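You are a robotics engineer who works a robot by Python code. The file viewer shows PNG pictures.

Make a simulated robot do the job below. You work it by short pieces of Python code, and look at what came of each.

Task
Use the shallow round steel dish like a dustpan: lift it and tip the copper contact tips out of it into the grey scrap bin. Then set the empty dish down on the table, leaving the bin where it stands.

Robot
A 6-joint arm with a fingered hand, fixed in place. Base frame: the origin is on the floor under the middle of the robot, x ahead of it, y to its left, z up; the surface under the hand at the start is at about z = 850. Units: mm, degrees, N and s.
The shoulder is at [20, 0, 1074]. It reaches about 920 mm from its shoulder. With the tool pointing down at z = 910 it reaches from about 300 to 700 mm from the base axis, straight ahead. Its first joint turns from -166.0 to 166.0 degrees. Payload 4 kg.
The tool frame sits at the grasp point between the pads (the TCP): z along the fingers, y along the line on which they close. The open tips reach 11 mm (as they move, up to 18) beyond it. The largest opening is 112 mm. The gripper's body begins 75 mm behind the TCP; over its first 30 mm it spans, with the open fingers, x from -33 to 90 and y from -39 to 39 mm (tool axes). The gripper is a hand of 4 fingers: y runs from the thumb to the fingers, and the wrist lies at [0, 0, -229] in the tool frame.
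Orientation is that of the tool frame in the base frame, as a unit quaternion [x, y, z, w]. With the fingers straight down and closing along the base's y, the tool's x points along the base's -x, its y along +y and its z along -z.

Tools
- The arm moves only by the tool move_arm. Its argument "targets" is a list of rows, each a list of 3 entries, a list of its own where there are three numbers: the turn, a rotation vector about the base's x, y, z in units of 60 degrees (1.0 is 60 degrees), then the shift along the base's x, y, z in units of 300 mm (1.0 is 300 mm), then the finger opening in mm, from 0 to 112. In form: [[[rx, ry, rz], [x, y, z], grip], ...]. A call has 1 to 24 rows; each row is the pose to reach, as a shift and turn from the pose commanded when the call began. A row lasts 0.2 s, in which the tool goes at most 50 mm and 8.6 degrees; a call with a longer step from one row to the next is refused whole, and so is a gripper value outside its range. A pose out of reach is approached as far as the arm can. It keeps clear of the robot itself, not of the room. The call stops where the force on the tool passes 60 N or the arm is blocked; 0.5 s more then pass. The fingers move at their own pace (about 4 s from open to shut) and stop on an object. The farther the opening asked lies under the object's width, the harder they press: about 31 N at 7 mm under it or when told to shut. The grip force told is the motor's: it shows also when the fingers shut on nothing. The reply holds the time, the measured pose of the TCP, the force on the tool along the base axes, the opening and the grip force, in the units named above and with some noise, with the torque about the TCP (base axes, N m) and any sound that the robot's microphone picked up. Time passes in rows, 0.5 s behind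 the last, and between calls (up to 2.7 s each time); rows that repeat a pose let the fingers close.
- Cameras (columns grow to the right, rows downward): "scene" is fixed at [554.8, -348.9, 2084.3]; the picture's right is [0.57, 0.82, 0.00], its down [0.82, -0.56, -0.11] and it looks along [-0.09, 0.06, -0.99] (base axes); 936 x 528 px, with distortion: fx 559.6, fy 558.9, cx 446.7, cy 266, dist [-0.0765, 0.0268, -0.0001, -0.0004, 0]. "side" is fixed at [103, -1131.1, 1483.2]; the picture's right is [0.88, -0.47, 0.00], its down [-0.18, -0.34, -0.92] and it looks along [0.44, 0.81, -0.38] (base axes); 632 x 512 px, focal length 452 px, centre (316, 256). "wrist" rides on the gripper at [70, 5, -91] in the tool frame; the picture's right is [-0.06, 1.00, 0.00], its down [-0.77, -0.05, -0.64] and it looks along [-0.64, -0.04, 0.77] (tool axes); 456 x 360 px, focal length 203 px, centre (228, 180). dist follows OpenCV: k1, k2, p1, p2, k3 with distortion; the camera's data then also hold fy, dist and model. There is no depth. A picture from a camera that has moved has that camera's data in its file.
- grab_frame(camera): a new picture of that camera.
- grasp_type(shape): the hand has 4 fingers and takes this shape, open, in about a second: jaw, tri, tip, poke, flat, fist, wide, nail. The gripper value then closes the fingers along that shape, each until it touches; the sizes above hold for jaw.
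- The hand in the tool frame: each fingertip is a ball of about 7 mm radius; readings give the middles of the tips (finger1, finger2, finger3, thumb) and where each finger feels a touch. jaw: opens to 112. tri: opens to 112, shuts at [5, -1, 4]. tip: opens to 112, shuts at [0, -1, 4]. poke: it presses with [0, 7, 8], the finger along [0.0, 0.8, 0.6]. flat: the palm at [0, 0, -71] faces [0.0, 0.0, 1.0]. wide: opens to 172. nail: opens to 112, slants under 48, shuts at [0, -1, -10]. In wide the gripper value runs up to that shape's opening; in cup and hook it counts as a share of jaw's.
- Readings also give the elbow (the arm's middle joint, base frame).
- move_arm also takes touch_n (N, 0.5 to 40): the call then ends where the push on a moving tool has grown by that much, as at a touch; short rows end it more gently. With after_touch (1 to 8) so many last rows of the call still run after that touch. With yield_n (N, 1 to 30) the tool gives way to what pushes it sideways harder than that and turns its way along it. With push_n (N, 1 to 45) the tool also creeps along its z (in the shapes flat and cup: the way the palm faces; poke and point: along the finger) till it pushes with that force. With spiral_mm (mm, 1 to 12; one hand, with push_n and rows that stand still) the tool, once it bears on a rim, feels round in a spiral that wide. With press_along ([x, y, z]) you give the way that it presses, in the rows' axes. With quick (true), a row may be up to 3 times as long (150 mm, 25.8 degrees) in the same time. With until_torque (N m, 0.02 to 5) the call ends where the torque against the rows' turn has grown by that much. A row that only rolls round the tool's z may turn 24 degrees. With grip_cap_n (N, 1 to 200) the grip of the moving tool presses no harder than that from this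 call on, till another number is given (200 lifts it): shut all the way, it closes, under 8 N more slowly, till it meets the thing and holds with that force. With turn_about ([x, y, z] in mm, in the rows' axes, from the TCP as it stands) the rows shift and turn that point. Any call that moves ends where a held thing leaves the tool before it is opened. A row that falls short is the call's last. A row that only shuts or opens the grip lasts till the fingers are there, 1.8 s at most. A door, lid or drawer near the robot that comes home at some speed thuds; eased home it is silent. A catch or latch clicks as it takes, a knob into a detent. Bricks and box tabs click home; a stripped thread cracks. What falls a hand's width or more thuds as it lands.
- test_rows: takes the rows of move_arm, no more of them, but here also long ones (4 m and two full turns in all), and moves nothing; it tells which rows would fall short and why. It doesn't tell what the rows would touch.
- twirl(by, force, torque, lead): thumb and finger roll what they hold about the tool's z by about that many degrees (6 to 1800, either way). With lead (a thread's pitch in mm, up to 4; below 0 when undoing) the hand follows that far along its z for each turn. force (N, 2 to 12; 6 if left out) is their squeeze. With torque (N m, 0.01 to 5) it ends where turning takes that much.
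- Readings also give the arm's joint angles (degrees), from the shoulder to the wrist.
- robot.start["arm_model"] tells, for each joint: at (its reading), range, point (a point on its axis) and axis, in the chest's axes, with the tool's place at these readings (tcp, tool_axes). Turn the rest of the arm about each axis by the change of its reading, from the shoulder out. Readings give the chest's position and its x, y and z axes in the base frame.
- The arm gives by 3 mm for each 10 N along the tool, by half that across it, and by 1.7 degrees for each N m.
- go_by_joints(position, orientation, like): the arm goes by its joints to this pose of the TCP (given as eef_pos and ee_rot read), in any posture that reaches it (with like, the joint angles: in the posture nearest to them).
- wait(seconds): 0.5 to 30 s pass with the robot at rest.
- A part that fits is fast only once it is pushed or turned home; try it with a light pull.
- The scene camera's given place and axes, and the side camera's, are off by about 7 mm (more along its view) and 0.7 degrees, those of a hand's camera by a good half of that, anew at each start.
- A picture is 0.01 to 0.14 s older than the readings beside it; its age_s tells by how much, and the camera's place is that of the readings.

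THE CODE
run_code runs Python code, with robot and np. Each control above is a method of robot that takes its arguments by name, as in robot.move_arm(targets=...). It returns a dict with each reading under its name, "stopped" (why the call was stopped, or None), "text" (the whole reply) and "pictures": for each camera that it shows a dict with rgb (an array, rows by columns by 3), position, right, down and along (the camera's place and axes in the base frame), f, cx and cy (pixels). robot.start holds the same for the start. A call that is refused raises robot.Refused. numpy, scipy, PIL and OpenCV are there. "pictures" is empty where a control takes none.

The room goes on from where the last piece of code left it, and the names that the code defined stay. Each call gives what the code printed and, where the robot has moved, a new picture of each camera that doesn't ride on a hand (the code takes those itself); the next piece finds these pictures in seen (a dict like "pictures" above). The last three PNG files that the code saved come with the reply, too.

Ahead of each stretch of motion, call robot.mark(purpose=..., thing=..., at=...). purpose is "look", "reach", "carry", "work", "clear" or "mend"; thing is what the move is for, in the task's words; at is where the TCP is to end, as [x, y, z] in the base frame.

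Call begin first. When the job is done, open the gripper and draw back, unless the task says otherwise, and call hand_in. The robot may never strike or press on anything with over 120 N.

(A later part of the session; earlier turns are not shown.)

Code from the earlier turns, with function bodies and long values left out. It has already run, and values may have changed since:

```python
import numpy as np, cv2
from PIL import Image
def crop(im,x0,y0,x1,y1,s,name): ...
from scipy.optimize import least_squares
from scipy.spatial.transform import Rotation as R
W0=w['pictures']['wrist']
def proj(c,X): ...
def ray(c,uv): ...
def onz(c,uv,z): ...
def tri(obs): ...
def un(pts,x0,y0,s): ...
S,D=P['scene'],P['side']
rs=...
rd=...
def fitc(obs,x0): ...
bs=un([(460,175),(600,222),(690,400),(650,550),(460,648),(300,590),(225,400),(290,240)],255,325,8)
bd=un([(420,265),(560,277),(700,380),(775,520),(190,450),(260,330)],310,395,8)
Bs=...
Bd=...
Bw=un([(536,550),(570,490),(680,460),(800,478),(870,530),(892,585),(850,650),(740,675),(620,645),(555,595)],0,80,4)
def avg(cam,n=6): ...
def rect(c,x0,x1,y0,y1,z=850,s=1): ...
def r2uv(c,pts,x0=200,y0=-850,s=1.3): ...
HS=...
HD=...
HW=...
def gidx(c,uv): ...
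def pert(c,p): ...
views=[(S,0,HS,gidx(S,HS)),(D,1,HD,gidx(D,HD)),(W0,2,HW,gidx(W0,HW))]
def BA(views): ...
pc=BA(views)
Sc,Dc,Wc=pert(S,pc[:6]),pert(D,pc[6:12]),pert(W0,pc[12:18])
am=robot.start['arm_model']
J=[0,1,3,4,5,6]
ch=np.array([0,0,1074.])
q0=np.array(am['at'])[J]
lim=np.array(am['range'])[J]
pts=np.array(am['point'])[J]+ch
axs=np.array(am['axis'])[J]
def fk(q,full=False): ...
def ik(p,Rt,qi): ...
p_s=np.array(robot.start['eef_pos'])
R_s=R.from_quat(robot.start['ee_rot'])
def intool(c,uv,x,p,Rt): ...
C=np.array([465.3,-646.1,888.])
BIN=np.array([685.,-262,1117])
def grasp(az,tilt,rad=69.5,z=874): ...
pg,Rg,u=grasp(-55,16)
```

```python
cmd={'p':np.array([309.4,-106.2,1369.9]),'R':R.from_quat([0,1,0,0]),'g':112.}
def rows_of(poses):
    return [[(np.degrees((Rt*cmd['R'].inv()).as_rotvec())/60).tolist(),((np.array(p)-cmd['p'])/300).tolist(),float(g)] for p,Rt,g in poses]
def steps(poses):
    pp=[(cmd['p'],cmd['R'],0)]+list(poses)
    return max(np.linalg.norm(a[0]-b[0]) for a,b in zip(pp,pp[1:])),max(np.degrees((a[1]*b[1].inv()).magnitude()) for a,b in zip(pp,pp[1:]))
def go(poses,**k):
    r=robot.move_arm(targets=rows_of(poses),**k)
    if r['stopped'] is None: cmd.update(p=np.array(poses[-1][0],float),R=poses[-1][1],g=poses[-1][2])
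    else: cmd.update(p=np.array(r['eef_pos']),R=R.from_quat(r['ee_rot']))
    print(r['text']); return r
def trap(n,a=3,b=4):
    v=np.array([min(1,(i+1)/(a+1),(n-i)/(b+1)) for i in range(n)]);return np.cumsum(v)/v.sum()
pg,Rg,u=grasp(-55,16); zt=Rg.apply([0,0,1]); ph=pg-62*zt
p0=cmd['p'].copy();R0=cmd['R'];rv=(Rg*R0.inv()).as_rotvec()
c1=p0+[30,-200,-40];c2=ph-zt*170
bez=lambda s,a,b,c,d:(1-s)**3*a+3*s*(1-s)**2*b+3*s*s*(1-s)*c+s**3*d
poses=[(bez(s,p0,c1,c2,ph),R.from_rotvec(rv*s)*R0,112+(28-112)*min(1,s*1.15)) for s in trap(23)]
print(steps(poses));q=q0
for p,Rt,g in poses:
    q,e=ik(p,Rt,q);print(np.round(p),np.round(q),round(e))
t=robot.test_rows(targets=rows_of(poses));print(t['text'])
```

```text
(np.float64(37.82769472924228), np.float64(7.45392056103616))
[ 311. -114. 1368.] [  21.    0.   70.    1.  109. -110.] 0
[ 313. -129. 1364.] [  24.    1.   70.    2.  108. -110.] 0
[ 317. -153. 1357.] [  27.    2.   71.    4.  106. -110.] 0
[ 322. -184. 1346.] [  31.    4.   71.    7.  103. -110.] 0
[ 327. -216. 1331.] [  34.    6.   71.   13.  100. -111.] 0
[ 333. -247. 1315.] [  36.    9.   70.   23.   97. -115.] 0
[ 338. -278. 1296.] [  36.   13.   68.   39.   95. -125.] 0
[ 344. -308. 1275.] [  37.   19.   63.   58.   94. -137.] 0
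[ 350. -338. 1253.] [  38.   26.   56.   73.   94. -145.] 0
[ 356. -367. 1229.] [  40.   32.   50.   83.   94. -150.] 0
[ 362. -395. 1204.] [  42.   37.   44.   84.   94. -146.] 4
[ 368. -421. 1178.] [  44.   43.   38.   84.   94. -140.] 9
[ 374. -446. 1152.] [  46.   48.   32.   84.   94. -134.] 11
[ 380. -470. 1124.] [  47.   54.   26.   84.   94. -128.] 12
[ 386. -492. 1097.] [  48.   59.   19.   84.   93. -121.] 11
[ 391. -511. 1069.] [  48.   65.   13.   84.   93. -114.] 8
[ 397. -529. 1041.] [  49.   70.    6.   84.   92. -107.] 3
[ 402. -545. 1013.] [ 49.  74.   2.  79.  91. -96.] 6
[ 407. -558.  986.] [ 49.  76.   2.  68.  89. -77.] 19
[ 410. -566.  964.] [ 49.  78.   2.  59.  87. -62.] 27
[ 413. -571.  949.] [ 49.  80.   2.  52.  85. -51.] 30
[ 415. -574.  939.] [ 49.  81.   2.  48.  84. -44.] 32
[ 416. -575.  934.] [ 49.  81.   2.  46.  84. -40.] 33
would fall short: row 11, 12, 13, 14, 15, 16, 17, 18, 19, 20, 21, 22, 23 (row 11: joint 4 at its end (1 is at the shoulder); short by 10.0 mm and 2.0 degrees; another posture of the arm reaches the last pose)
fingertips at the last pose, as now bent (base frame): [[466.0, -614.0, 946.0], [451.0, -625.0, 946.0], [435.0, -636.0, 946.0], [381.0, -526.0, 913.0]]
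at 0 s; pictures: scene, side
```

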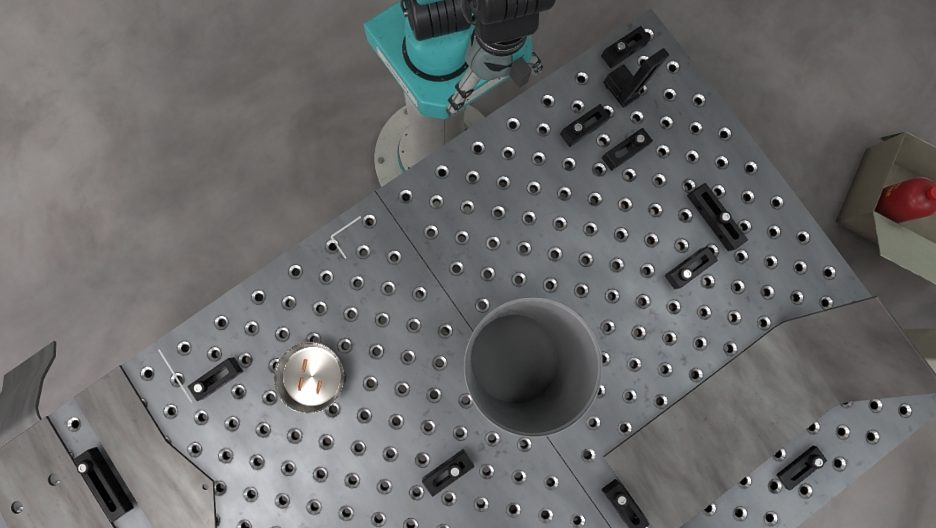

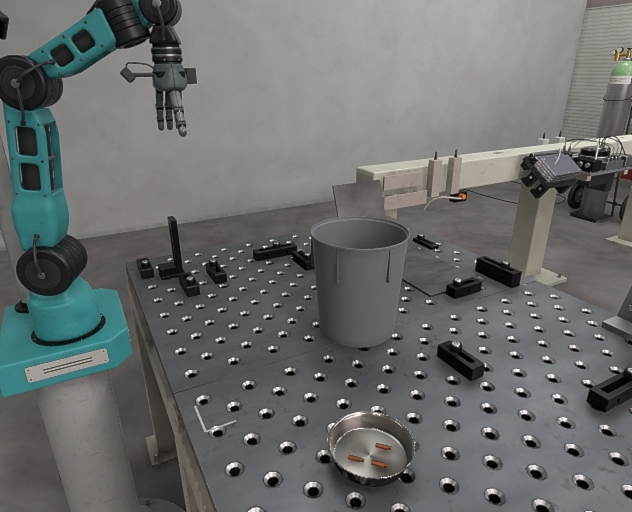

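```python
def inplane(p,pitch,roll):
    a=np.arctan2(p[1],p[0]-20);u=np.array([np.cos(a),np.sin(a),0]);t=np.radians(pitch)
    z_=u*np.sin(t)+[0,0,-np.cos(t)];y_=u*np.cos(t)+[0,0,np.sin(t)]
    return R.from_matrix(np.c_[np.cross(y_,z_),y_,z_])*R.from_euler('z',roll,degrees=True)
AZ=np.degrees(np.arctan2(C[1],C[0]-20))
pg,Rg,u=grasp(AZ,16); zt=Rg.apply([0,0,1]); ph=pg-62*zt;c2=ph-zt*170
roll0=-90+np.degrees(np.arctan2(p0[1],p0[0]-20))
print(AZ,roll0,np.degrees((inplane(p0,0,roll0)*R0.inv()).magnitude()))
poses=[]
for s in trap(23):
    p=bez(s,p0,c1,c2,ph);poses.append((p,inplane(p,16*min(1,s*1.1),roll0*(1-s)),112+(28-112)*min(1,s*1.15)))
print(steps(poses));q=q0
for p,Rt,g in poses:
    q,e=ik(p,Rt,q);print(np.round(p),np.round(q),round(e))
t=robot.test_rows(targets=rows_of(poses));print(t['text'])
```

```text
-55.42491482426586 -110.15142687988103 0.0
(np.float64(37.80917065684186), np.float64(9.824927935366196))
[ 311. -114. 1368.] [  21.    0.   71.    0.  109. -109.] 0
[ 313. -129. 1364.] [  24.    1.   70.    0.  108. -106.] 0
[ 317. -153. 1357.] [  27.    2.   71.    0.  106. -102.] 0
[ 322. -184. 1346.] [ 31.   4.  71.   0. 103. -96.] 0
[ 327. -216. 1331.] [ 35.   6.  71.   0. 100. -90.] 0
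[ 333. -247. 1315.] [ 38.   8.  72.   0.  96. -85.] 0
[ 339. -278. 1296.] [ 41.  11.  72.   0.  92. -79.] 0
[ 345. -308. 1275.] [ 44.  13.  72.  -0.  88. -73.] 0
[ 350. -338. 1253.] [ 46.  16.  72.  -0.  84. -68.] 0
[ 357. -367. 1229.] [ 47.  19.  72.  -0.  81. -62.] 0
[ 363. -394. 1204.] [ 49.  23.  72.  -0.  77. -56.] 0
[ 369. -421. 1178.] [ 50.  26.  71.  -0.  73. -51.] 0
[ 375. -446. 1152.] [ 52.  30.  70.  -0.  70. -45.] 0
[ 380. -469. 1124.] [ 52.  33.  69.  -0.  66. -40.] 0
[ 386. -491. 1097.] [ 53.  37.  68.  -0.  63. -34.] 0
[ 392. -511. 1069.] [ 54.  41.  67.  -0.  60. -28.] 0
[ 397. -529. 1041.] [ 55.  44.  65.  -0.  57. -23.] 0
[ 402. -544. 1013.] [ 55.  48.  64.  -0.  54. -17.] 0
[ 407. -557.  986.] [ 55.  51.  62.  -0.  51. -11.] 0
[ 411. -566.  964.] [55. 54. 61. -0. 50. -7.] 0
[ 414. -571.  949.] [55. 56. 60. -0. 49. -3.] 0
[ 415. -574.  939.] [55. 57. 59. -0. 48. -1.] 0
[ 416. -575.  934.] [55. 57. 58. -0. 48.  0.] 0
every row is in reach
fingertips at the last pose, as now bent (base frame): [[467.0, -614.0, 946.0], [451.0, -625.0, 946.0], [435.0, -636.0, 946.0], [382.0, -525.0, 913.0]]
at 0 s; pictures: scene, side
```

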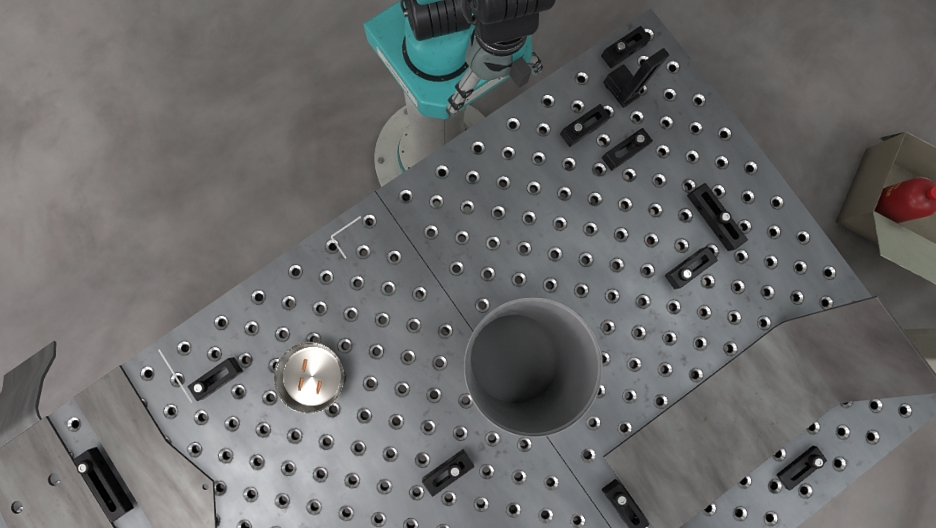

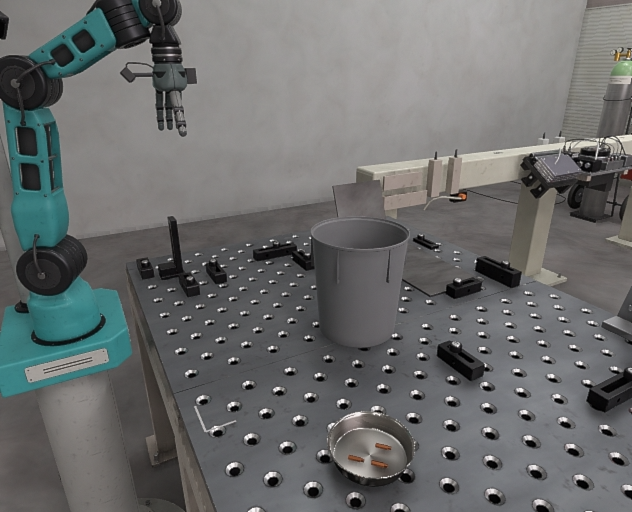

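```python
poses=[]
az0=np.degrees(np.arctan2(p0[1],p0[0]-20))
for s in trap(23):
    p=bez(s,p0,c1,c2,ph);az=np.degrees(np.arctan2(p[1],p[0]-20))
    roll=roll0*(1-s)+(az-(az0+(AZ-az0)*s))
    poses.append((p,inplane(p,16*min(1,s*1.1),roll),112+(28-112)*min(1,s*1.15)))
print(steps(poses)); assert steps(poses)[1]<8.5
robot.mark(purpose='reach',thing='steel dish',at=pg.tolist())
r1=go(poses)
w1=robot.grab_frame(camera='wrist');W1=w1['pictures']['wrist'];print(w1['text'])
Image.fromarray(W1['rgb']).resize((1140,900),Image.BICUBIC).save('a.png')
Image.fromarray(rect(pert(W1,pc[12:18]),200,600,-800,-400,s=2).astype(np.uint8)).save('b.png')
D1=robot.grab_frame(camera='side')['pictures']['side']
crop(D1['rgb'],260,320,440,500,5,'c.png')
```

```text
(np.float64(37.80917065684186), np.float64(7.511177862404098))
t: 5.1
eef_pos: [417.0, -573.4, 933.8]
ee_rot: [0.945, 0.294, 0.04, 0.134]
contact_force: [-0.3, -0.3, -0.5]
wrist_torque: [0.01, 0.0, -0.01]
finger_gap: 27.7
grasp_force: 0.0
shape: jaw
fingertips: [[18.4, 19.8, 3.7], [-0.2, 20.0, 4.6], [-19.7, 20.1, 4.7], [-0.1, -21.7, 2.7]]
joint angles: [55.3, 57.6, 0.0, 58.3, 0.3, 48.2, -0.1]
elbow: [217.9, -287.4, 1249.3]
joints allow a turn about the tool's z of: [170.0, -170.0]
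chest position: [0.4, -0.6, 1074.2]
chest axes: [[1.0, 0.0, 0.0], [0.0, 1.0, 0.0], [0.0, 0.0, 1.0]]
taken
at 5 s; pictures: scene, side, a.png, b.png, c.png
```

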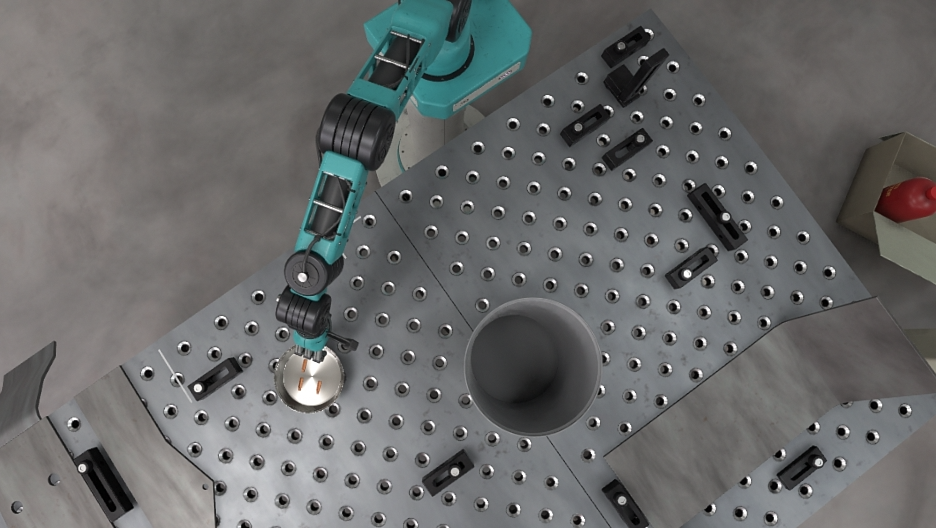

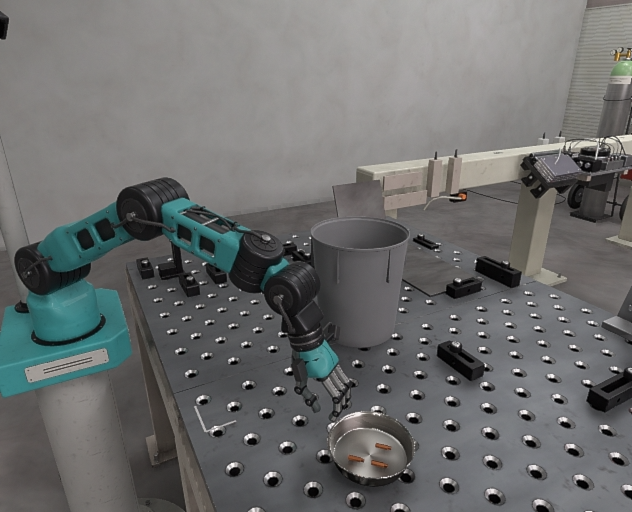

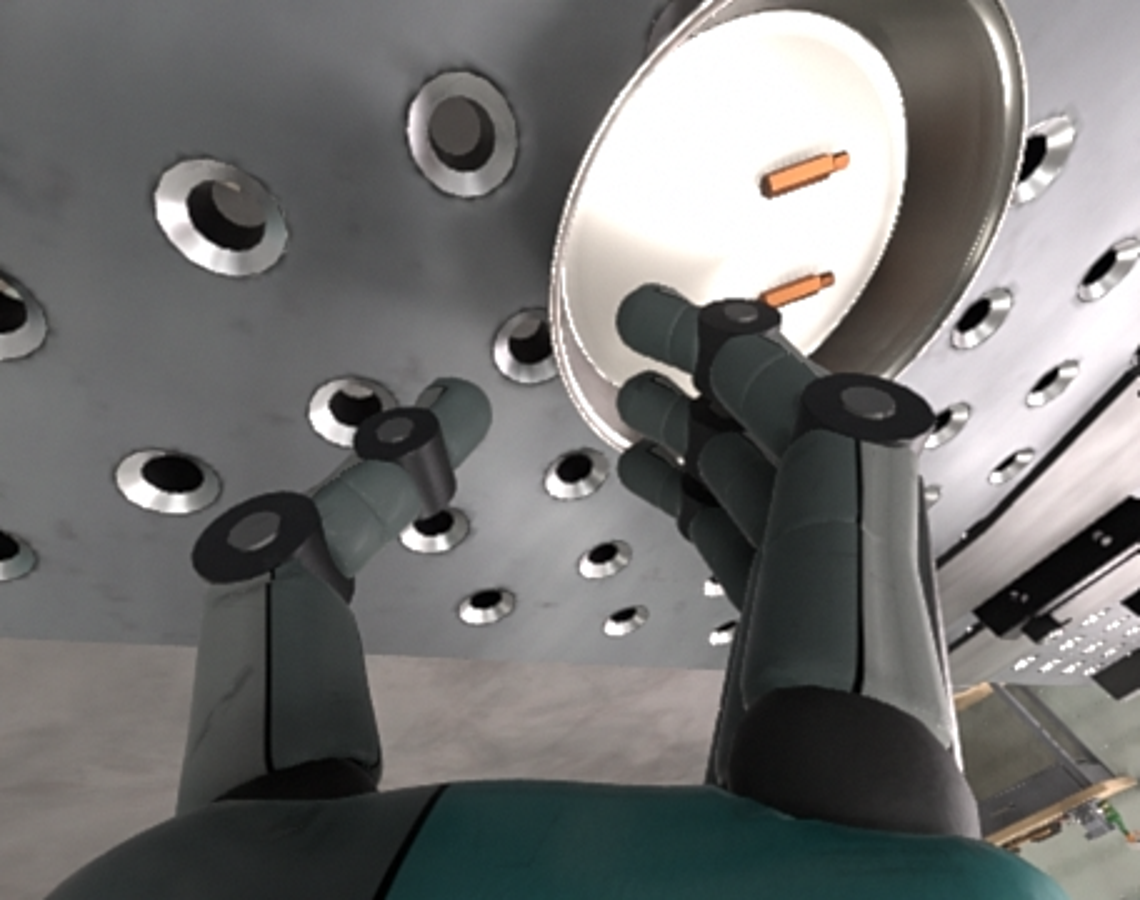

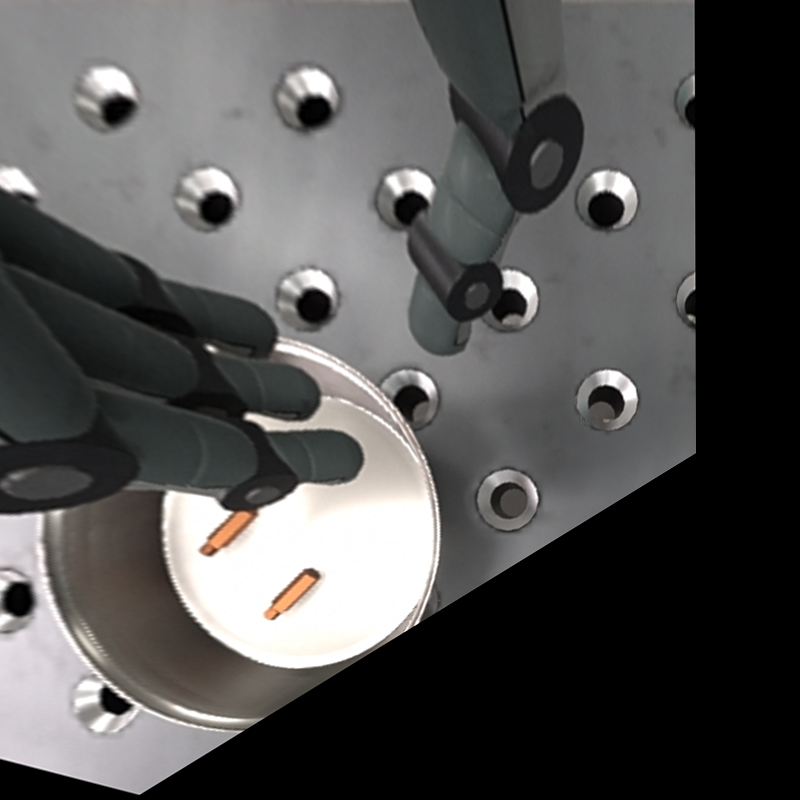

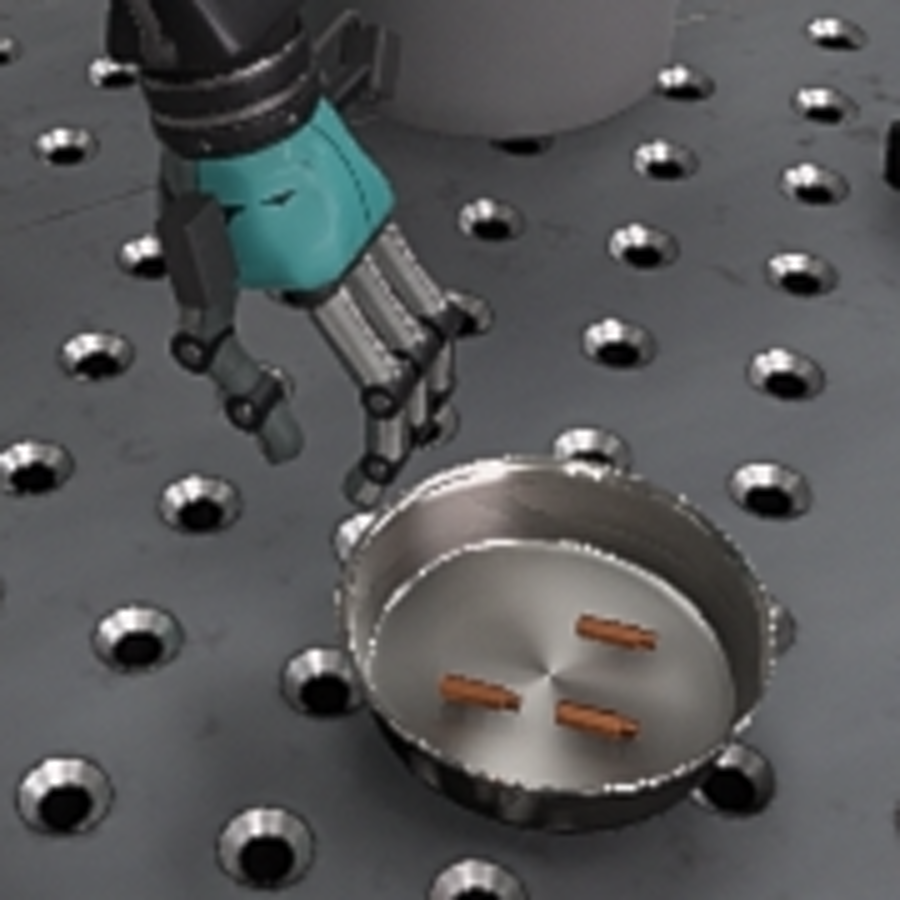

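```python
W1c=pert(W1,pc[12:18])
H1=r2uv(W1c,[(308,98),(106,98),(208,198),(408,199),(607,199),(308,298),(607,399),(507,499),(106,703)],200,-800,2)
views=views[:3]+[(W1,2,H1,gidx(W1c,H1))]
pc=BA(views);print(pc)
Sc,Dc,Wc,W1c=pert(S,pc[:6]),pert(D,pc[6:12]),pert(W0,pc[12:18]),pert(W1,pc[12:18])
r1w=un([(708,0),(640,66),(590,145),(560,220),(549,300),(556,365),(580,420),(615,450),(915,360),(965,295),(1003,220),(1026,130),(1022,55),(1002,0)],0,0,2.5)
b1w=un([(700,32),(790,10),(860,35),(900,100),(903,185),(870,270),(820,345),(600,370),(570,315)],0,0,2.5)
print('centre',tri([(Sc,un([457,411],255,325,8)),(Dc,un([479,480],310,395,8)),(Wc,un([222,149],0,80,4))]))
print('rim',fitc([(Sc,rs),(Dc,rd),(W1c,r1w)],[450,-650,890,75]))
print('floor',fitc([(Sc,bs),(Dc,bd),(W1c,b1w)],[450,-650,850,75]))
print('bin',fitc([(Sc,Bs),(Dc,Bd),(Wc,Bw)],[700,-250,1100,120])[0])
p1=np.array(r1['eef_pos']);R1=R.from_quat(r1['ee_rot'])
print('cmd',cmd['p'],p1)
print('thumb',intool(W1c,un([(394,430),(254,531)],0,0,2.5),9,p1,R1))
print('f1',intool(W1c,un([(740,312),(868,402)],0,0,2.5),27,p1,R1))
tips=R1.apply(r1['fingertips'])+p1
print((proj(W1c,tips)+.5)*2.5,(proj(Dc,tips)+.5-[260,320])*5)
print(np.round(onz(Sc,un([(405,272),(386,376),(377,420),(356,523),(521,448),(501,550)],255,325,8),864)))
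```

```text
rms 0.5196606060778443
[  -1.22   -4.51   -3.86    0.17    0.11    0.26   -1.57   -2.02    5.33   -0.07    0.      0.16    3.7     0.98    5.98   -0.36   -0.13   -0.33  250.33
 -350.59  848.98    0.11]
centre (array([ 466.36, -644.4 ,  860.87]), [array([-0.1, -0.1]), array([ 0.2, -0.1]), array([ 0.1, -0.1])])
rim (array([ 466.51, -644.63,  889.94,   74.76]), array([-0.2,  0.6,  0.1,  0.6,  0.6,  0.4,  0.9, -0.7,  0.6, -0.8, -2. , -1.7, -1.6,  0.9, -1.5, -0.1, -1.1, -1.2, -1.1,  1.8,  0.1, -0.7,  0.1,  1.4,  0.1,
       -0.4, -1.7, -0.9, -0.4, -0. , -0.1,  0.2,  0.2,  0.7,  1.9,  1.4,  1.4,  1.2,  0.9,  0.6, -0.1, -0.2]))
floor (array([ 465.91, -644.4 ,  860.55,   63.58]), array([-0.3,  0.1,  0.5,  2. ,  0.7,  0.7, -0.1,  1.4,  0.9,  1.8, -3.4, -0.1, -0.3, -0.4, -0.1, -0.5, -0.3, -0.3, -0.2, -1.8,  1.7, -0.9, -1.1]))
bin [ 686.17 -259.33 1116.7   119.29]
cmd [ 416.16 -574.8   933.6 ] [ 417.  -573.4  933.8]
thumb [[  9.   -26.9  -11.36]
 [  9.   -41.82 -34.97]]
f1 [[ 27.    34.35  -7.88]
 [ 27.    43.31 -34.  ]]
[[641.53 332.35]
 [639.66 408.8 ]
 [638.   474.41]
 [447.66 422.55]] [[402.26 412.6 ]
 [381.23 447.14]
 [357.42 482.69]
 [277.93 432.59]]
[[ 428. -635.  864.]
 [ 448. -654.  864.]
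 [ 456. -663.  864.]
 [ 476. -683.  864.]
 [ 485. -635.  864.]
 [ 505. -654.  864.]]
at 5 s; pictures: none, as the robot has not moved
```

```python
C=np.array([465.,-643.7,890.]);BIN=np.array([686.,-259.,1117.])
AZ=np.degrees(np.arctan2(C[1],C[0]-20))
pg,Rg,u=grasp(AZ,12,rad=67.5,z=874.5)
def line(p,Rt,g,ss):
    a,Ra,ga=cmd['p'].copy(),cmd['R'],cmd['g'];rv=(Rt*Ra.inv()).as_rotvec()
    return [(a+(p-a)*s,R.from_rotvec(rv*s)*Ra,ga+(g-ga)*s) for s in ss]
robot.mark(purpose='reach',thing='steel dish',at=pg.tolist())
r2=go(line(pg,Rg,28,trap(6,1,3)),touch_n=8)
W2=robot.grab_frame(camera='wrist')['pictures']['wrist']
Image.fromarray(W2['rgb']).resize((1140,900),Image.BICUBIC).save('a.png')
if r2['stopped'] is None:
    r3=go([(pg,Rg,0)])
    W3=robot.grab_frame(camera='wrist')['pictures']['wrist']
    Image.fromarray(W3['rgb']).resize((1140,900),Image.BICUBIC).save('b.png')
D3=robot.grab_frame(camera='side')['pictures']['side']
crop(D3['rgb'],260,320,440,500,5,'c.png')
```

```text
t: 8.1
eef_pos: [426.8, -588.3, 874.7]
ee_rot: [0.949, 0.296, 0.031, 0.1]
contact_force: [-0.7, -0.2, 0.0]
wrist_torque: [-0.01, -0.03, -0.01]
finger_gap: 27.7
grasp_force: 0.1
shape: jaw
fingertips: [[18.4, 19.8, 3.7], [-0.2, 20.0, 4.6], [-19.7, 20.1, 4.7], [-0.1, -21.7, 2.7]]
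joint angles: [55.4, 68.3, 0.0, 44.8, -0.1, 54.7, 0.1]
elbow: [233.8, -309.0, 1181.0]
joints allow a turn about the tool's z of: [170.0, -170.0]
chest position: [0.4, -0.6, 1074.2]
chest axes: [[1.0, 0.0, 0.0], [0.0, 1.0, 0.0], [0.0, 0.0, 1.0]]
t: 10.2
eef_pos: [426.6, -588.8, 874.6]
ee_rot: [0.949, 0.295, 0.033, 0.102]
contact_force: [-0.3, -0.8, -0.1]
mean force: [0.32, -0.42, 0.26]
wrist_torque: [-0.05, -0.04, -0.03]
finger_gap: 2.8
grasp_force: 30.9
shape: jaw
fingertips: [[18.4, 10.2, 3.4], [0.1, 6.9, 2.9], [-19.3, 11.5, 3.6], [-0.2, -4.2, 2.6]]
touch: [[21.2, 5.5, 5.2], [0.2, 3.5, 4.5], [-21.0, 7.2, 3.4], [-0.1, 0.3, 0.6]]
joint angles: [55.4, 68.2, 0.0, 45.1, -0.1, 54.4, 0.1]
elbow: [231.2, -309.4, 1184.4]
joints allow a turn about the tool's z of: [170.0, -170.0]
chest position: [0.4, -0.6, 1074.2]
chest axes: [[1.0, 0.0, 0.0], [0.0, 1.0, 0.0], [0.0, 0.0, 1.0]]
at 10 s; pictures: scene, side, a.png, b.png, c.png
```

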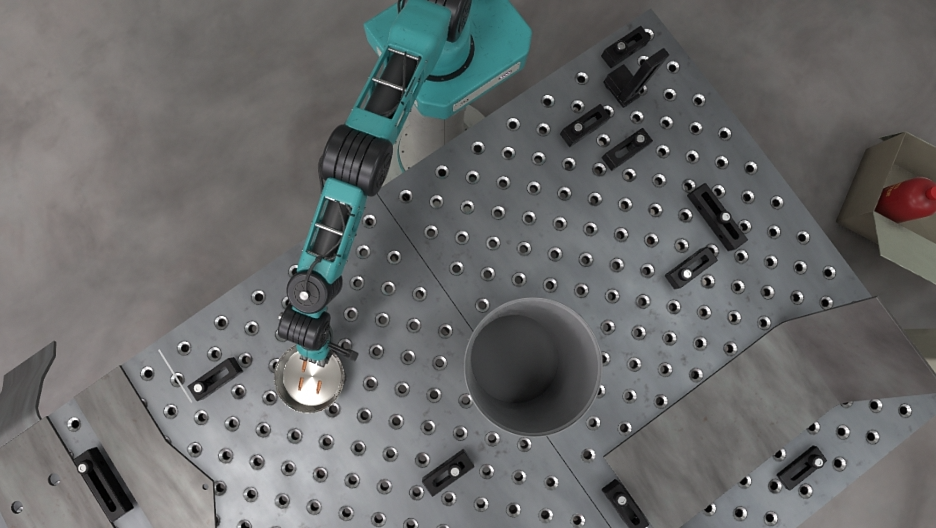

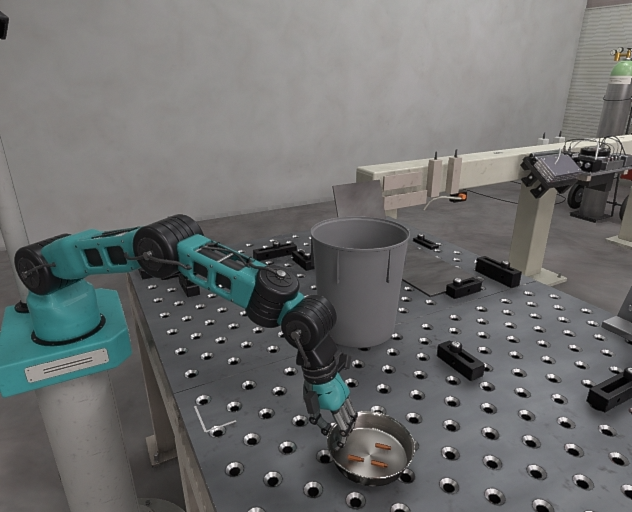

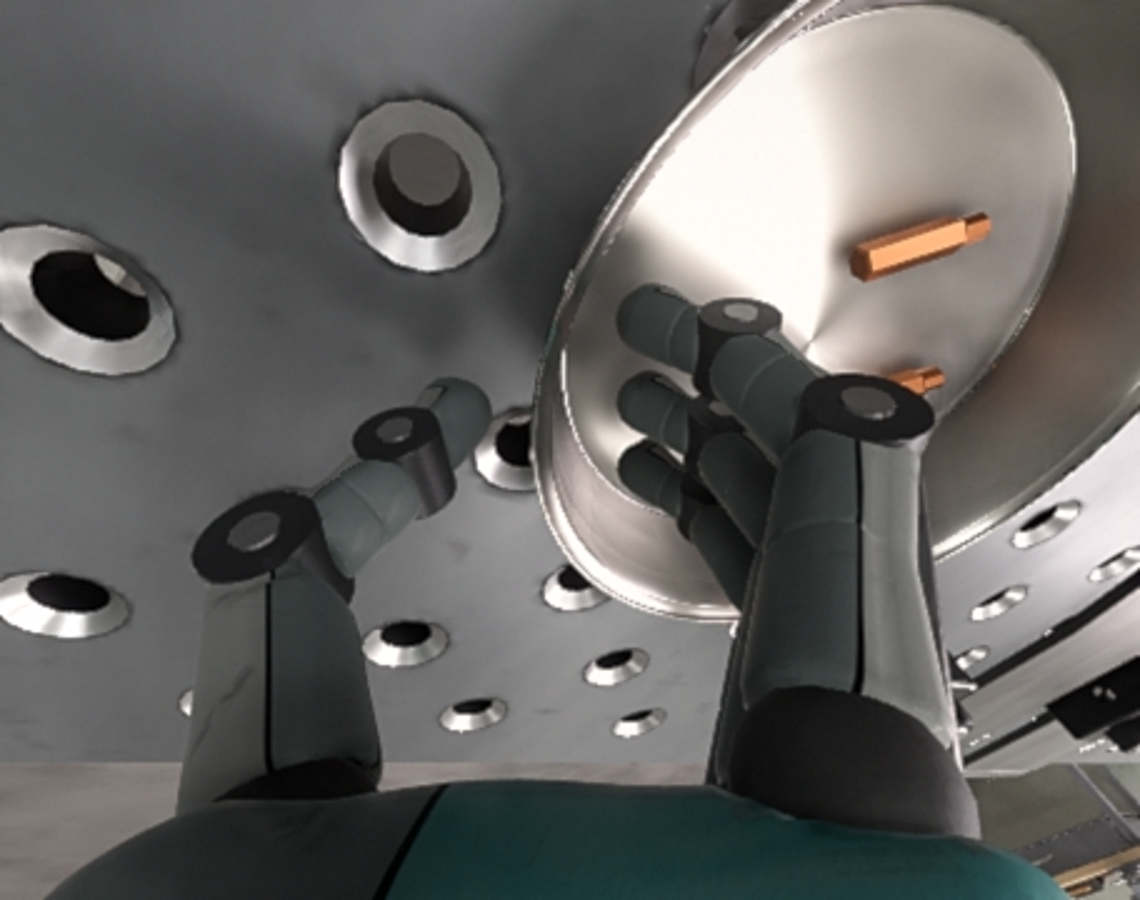

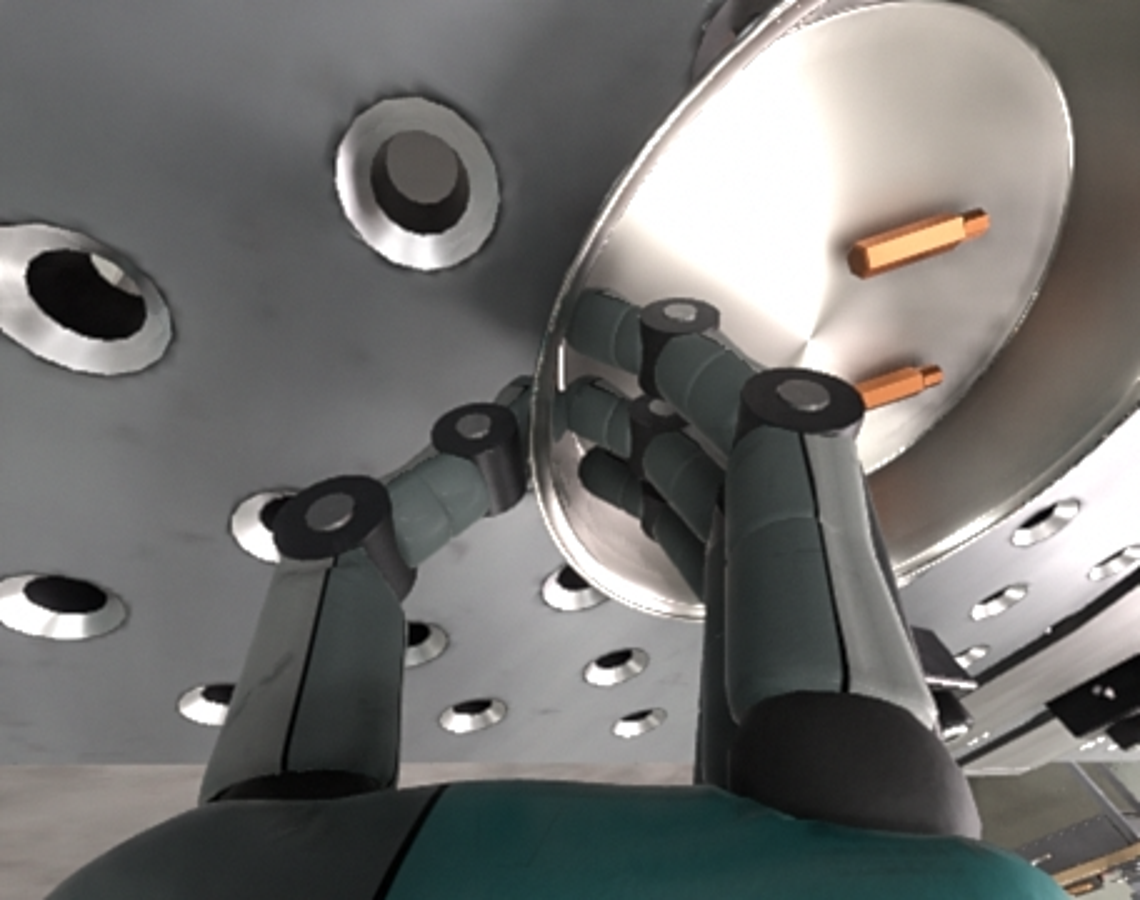

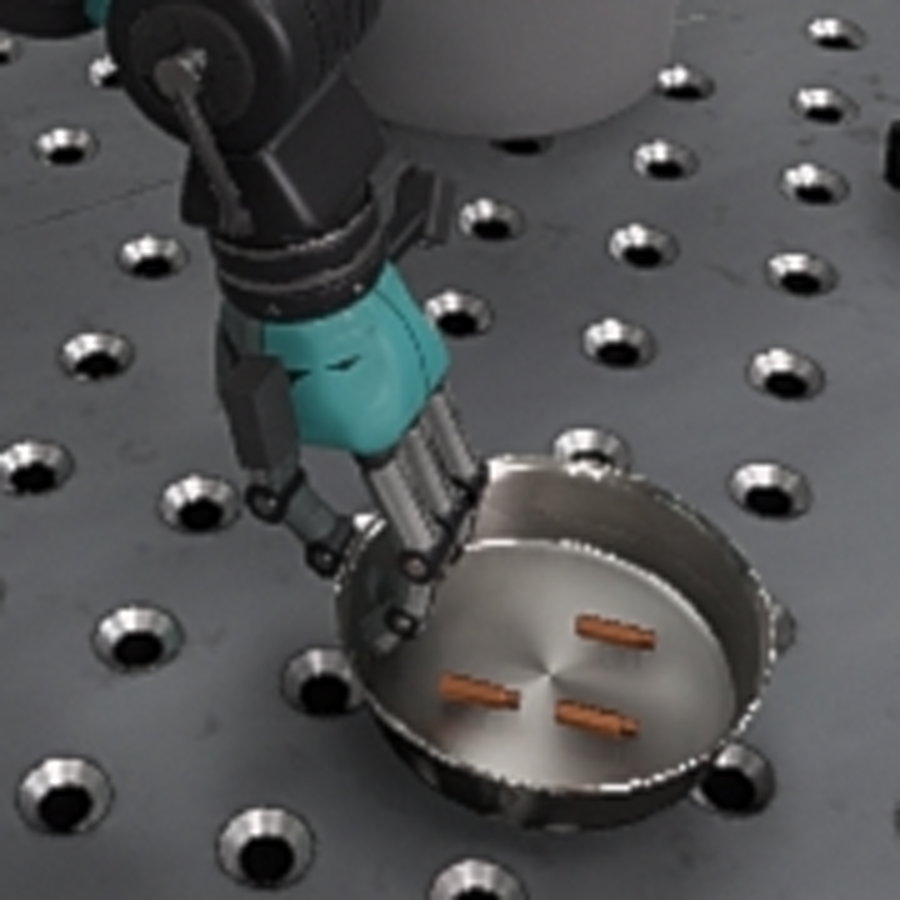

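```python
robot.mark(purpose='carry',thing='steel dish',at=[630,-215,1185])
r4=go(line(pg+[0,0,60]-u*5,Rg,0,trap(7,3,2)))
def snaps(box=(260,290,440,500),s=4):
    W=robot.grab_frame(camera='wrist')['pictures']['wrist']
    Image.fromarray(W['rgb']).resize((1140,900),Image.BICUBIC).save('a.png')
    Dn=robot.grab_frame(camera='side')['pictures']['side']
    crop(Dn['rgb'],*box,s,'b.png');return W,Dn
W4,D4=snaps()
```

```text
t: 12.2
eef_pos: [423.8, -582.5, 934.3]
ee_rot: [0.95, 0.296, 0.03, 0.098]
contact_force: [0.1, 0.0, -2.8]
wrist_torque: [0.07, 0.07, 0.02]
finger_gap: 3.5
grasp_force: 31.7
shape: jaw
fingertips: [[19.2, 10.3, 5.2], [0.2, 8.1, 4.3], [-19.5, 12.0, 5.1], [-0.3, -1.7, -0.1]]
touch: [[20.6, 7.5, 2.9], [1.0, 4.7, 1.4], [-21.4, 8.9, 2.9], [0.1, 1.1, 3.1]]
joint angles: [55.3, 63.4, 0.0, 44.4, -0.1, 60.3, 0.1]
elbow: [229.9, -297.9, 1213.5]
joints allow a turn about the tool's z of: [170.0, -170.0]
chest position: [0.4, -0.6, 1074.2]
chest axes: [[1.0, 0.0, 0.0], [0.0, 1.0, 0.0], [0.0, 0.0, 1.0]]
at 12 s; pictures: scene, side, a.png, b.png
```

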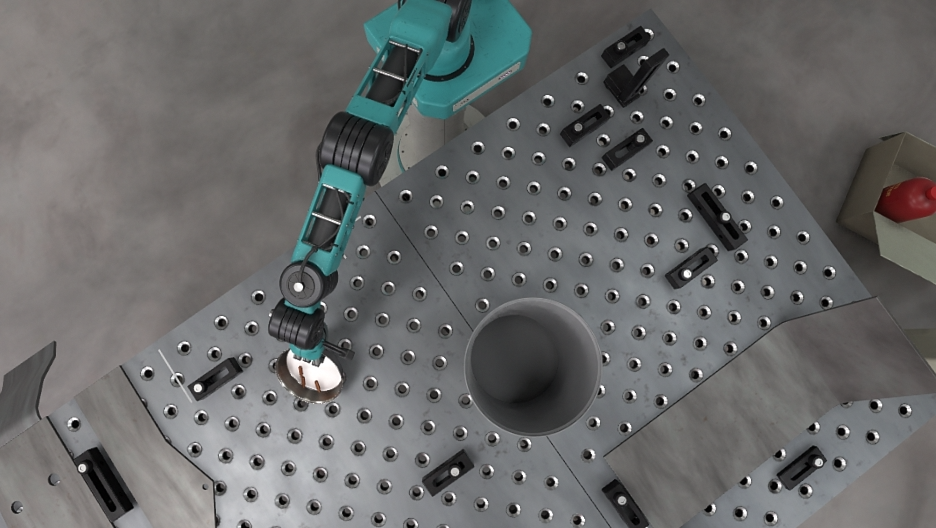

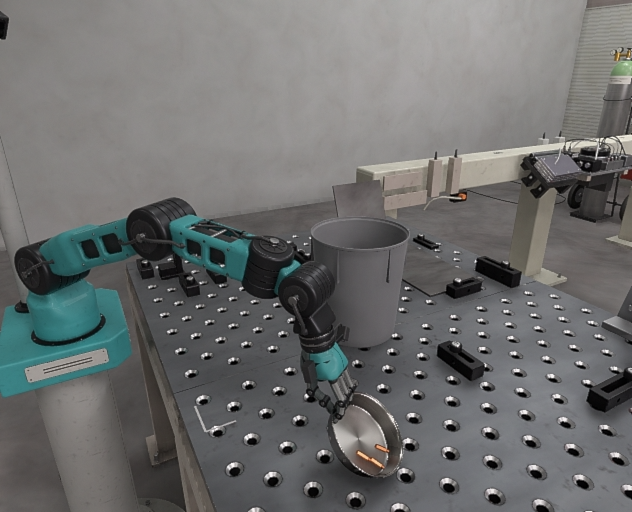

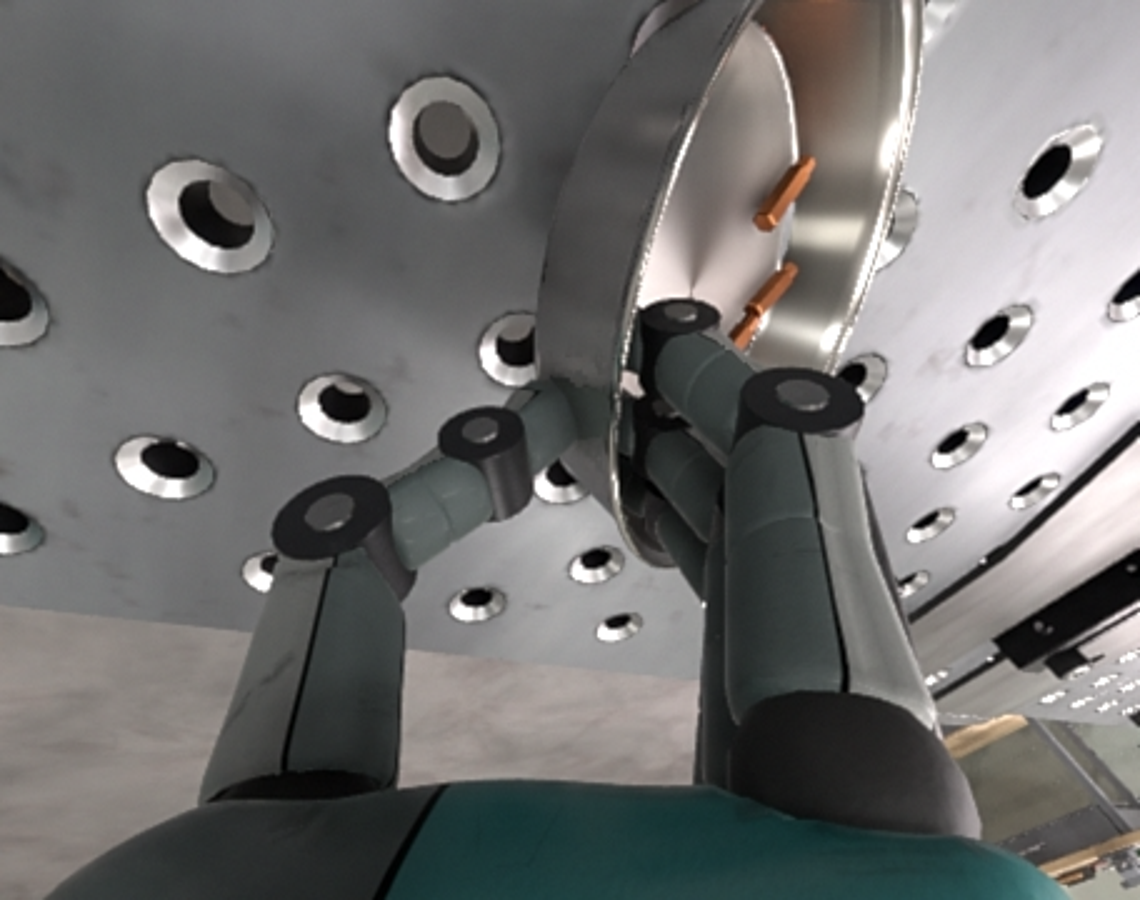

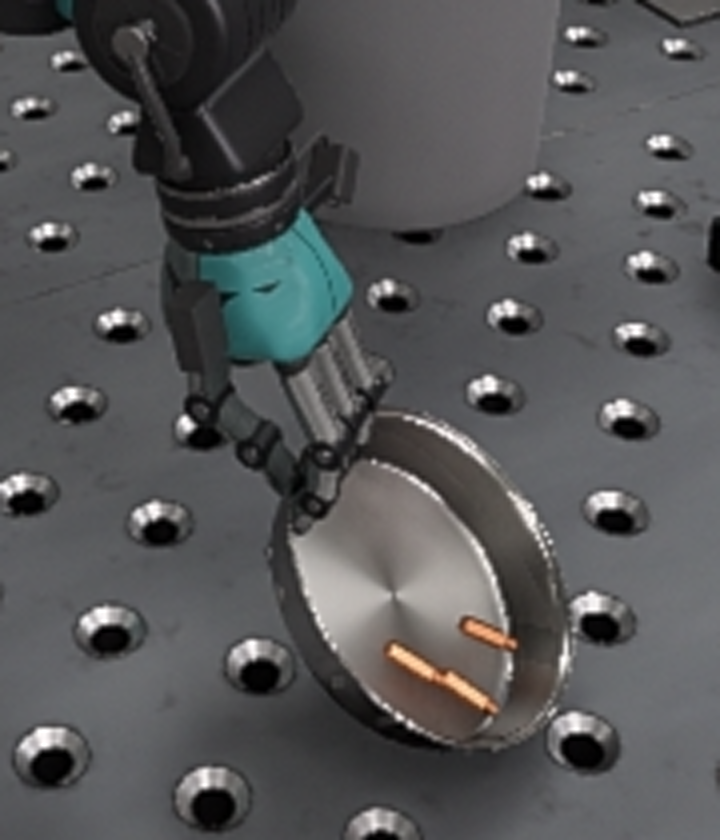

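```python
S4=robot.grab_frame(camera='scene')['pictures']['scene']
def cS(c):return pert(c,pc[:6])
def cD(c):return pert(c,pc[6:12])
def cW(c):return pert(c,pc[12:18])
def fitdish(rims,cens,x0):
    def un_(p):
        n=R.from_rotvec([p[3],p[4],0]).apply([0,0,1]);return p[:3],n
    def f(p):
        c0,n=un_(p);Q=R.from_rotvec([p[3],p[4],0]);a=np.linspace(0,2*np.pi,3000)
        ring=c0+Q.apply(np.c_[np.cos(a),np.sin(a),0*a]*74.7);o=[]
        for c,uv in rims:
            pr=proj(c,ring);o.append(np.linalg.norm(pr[None]-uv[:,None],axis=2).min(1))
        for c,uv in cens:o.append(2*(proj(c,c0-n*29.3)[0]-uv))
        return np.concatenate(o)
    r=least_squares(f,x0,diff_step=1e-4,x_scale=[1,1,1,.01,.01]);return un_(r.x)+(np.round(r.fun,1),)
rd4=un([(400,410),(460,432),(520,490),(555,560),(571,640),(555,705),(510,742),(460,745),(400,722),(340,660),(305,590)],260,290,4)
rw4=un([(750,0),(700,90),(655,190),(622,310),(610,430),(614,520),(840,365),(880,250),(912,130),(923,30)],0,0,2.5)
ax=np.cross([0,0,1],u)*np.radians(28)
c4,n4,e=fitdish([(cD(D4),rd4),(cW(W4),rw4)],[(cD(D4),un([393,597],260,290,4)),(cW(W4),un([692,292],0,0,2.5))],[465,-645,910,ax[0],ax[1]])
print(c4,n4,np.degrees(np.arccos(n4[2])),e)
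d4=np.cross(np.cross(n4,u),n4);d4/=np.linalg.norm(d4)
for rr,h in [(64,31),(64,41),(40,41),(70,41),(75,0)]:print(rr,h,c4+d4*rr-n4*h)
crop(S4['rgb'],255,315,365,420,8,'c.png')
W4b,D4b=snaps()
```

```text
[ 464.73 -637.03  907.67] [ 0.35 -0.47  0.81] 35.83140729012101 [ 0.2  1.1  1.2  0.3  0.1  0.3  0.4  0.1  0.7  0.1  0.9  0.3  0.5  1.   0.5  1.2  0.6  0.8  0.8  0.2  0.2 -0.4 -0.5  0.  -0. ]
64 31 [ 482.6  -665.73  845.11]
64 41 [ 479.1  -661.04  837.  ]
40 41 [ 468.33 -644.82  851.03]
70 41 [ 481.8  -665.09  833.49]
75 0 [ 498.39 -687.71  863.81]
at 12 s; pictures: c.png, a.png, b.png
```

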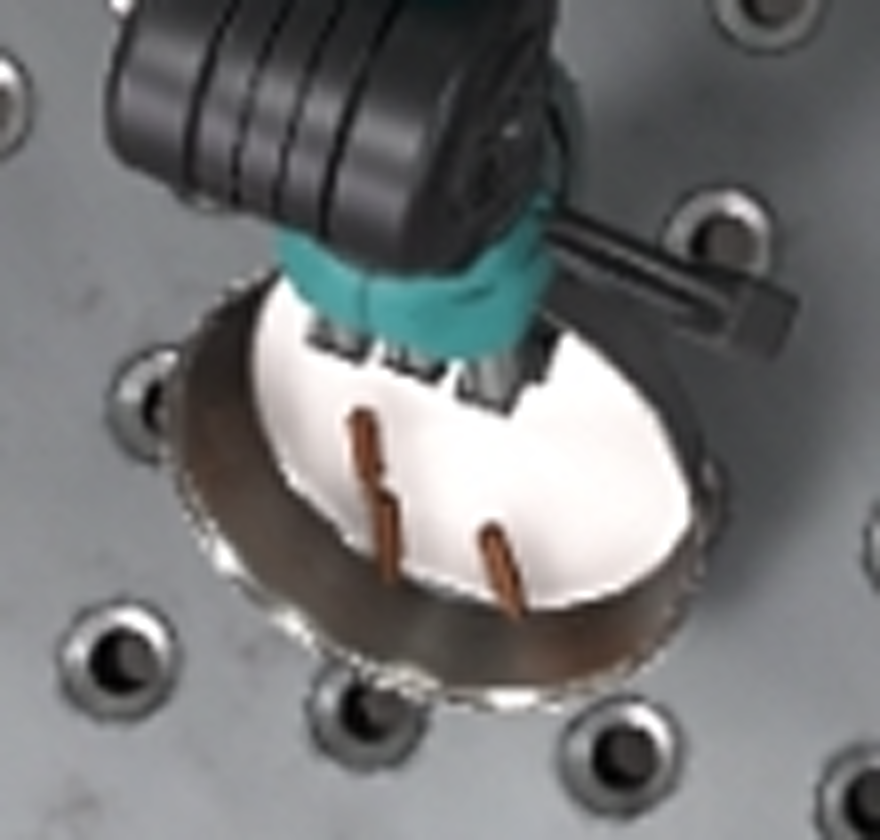

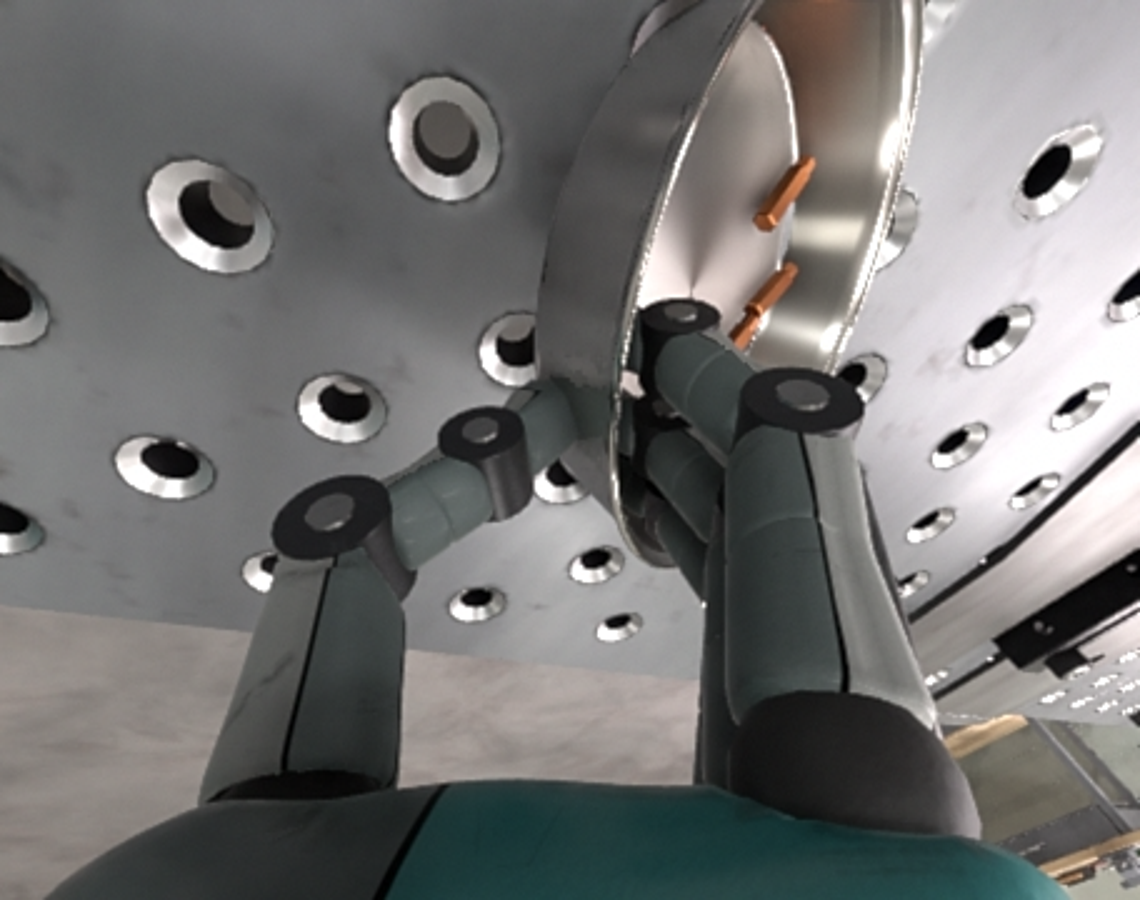

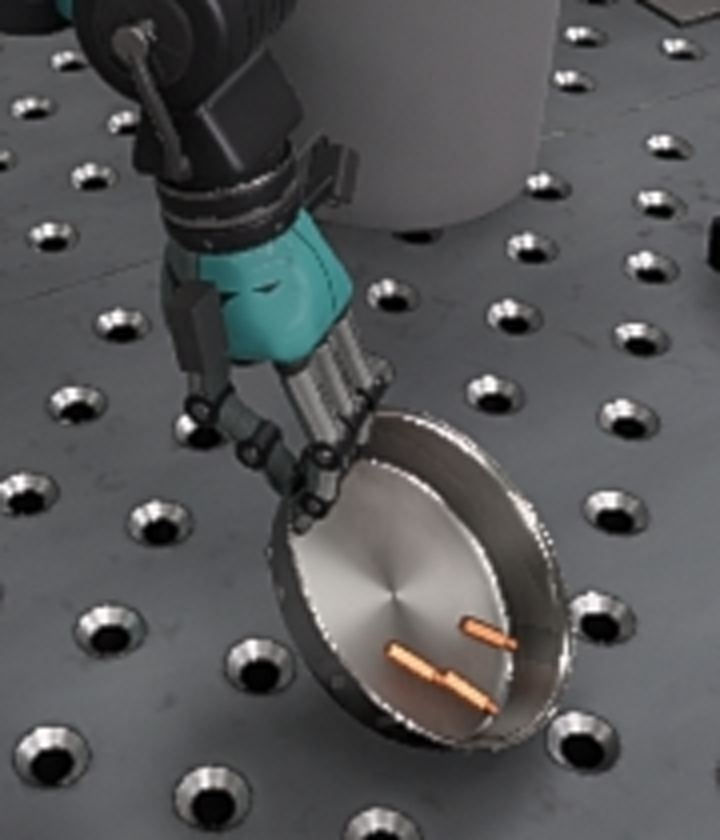

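```python
p5=cmd['p']+[0,0,20]
r5=go(line(p5,inplane(p5,28,0),0,trap(8,2,2)))
W5,D5=snaps()
```

```text
t: 14.2
eef_pos: [425.3, -583.9, 954.3]
ee_rot: [0.927, 0.289, 0.072, 0.23]
contact_force: [-0.5, -0.2, -2.8]
wrist_torque: [0.12, 0.1, -0.01]
finger_gap: 3.7
grasp_force: 31.0
shape: jaw
fingertips: [[19.2, 10.3, 5.2], [0.2, 8.1, 4.3], [-19.5, 12.0, 5.1], [-0.3, -1.7, -0.1]]
touch: [[21.4, 7.4, 2.7], [-0.2, 5.4, 1.9], [-20.5, 9.3, 3.4], [-0.9, 1.1, 2.5]]
joint angles: [55.4, 51.7, 0.0, 70.4, 0.0, 30.0, 0.0]
elbow: [205.9, -268.2, 1284.7]
joints allow a turn about the tool's z of: [170.0, -170.0]
chest position: [0.5, -0.7, 1074.2]
chest axes: [[1.0, 0.0, -0.0001], [0.0, 1.0, 0.0001], [0.0001, -0.0001, 1.0]]
at 14 s; pictures: scene, side, a.png, b.png
```

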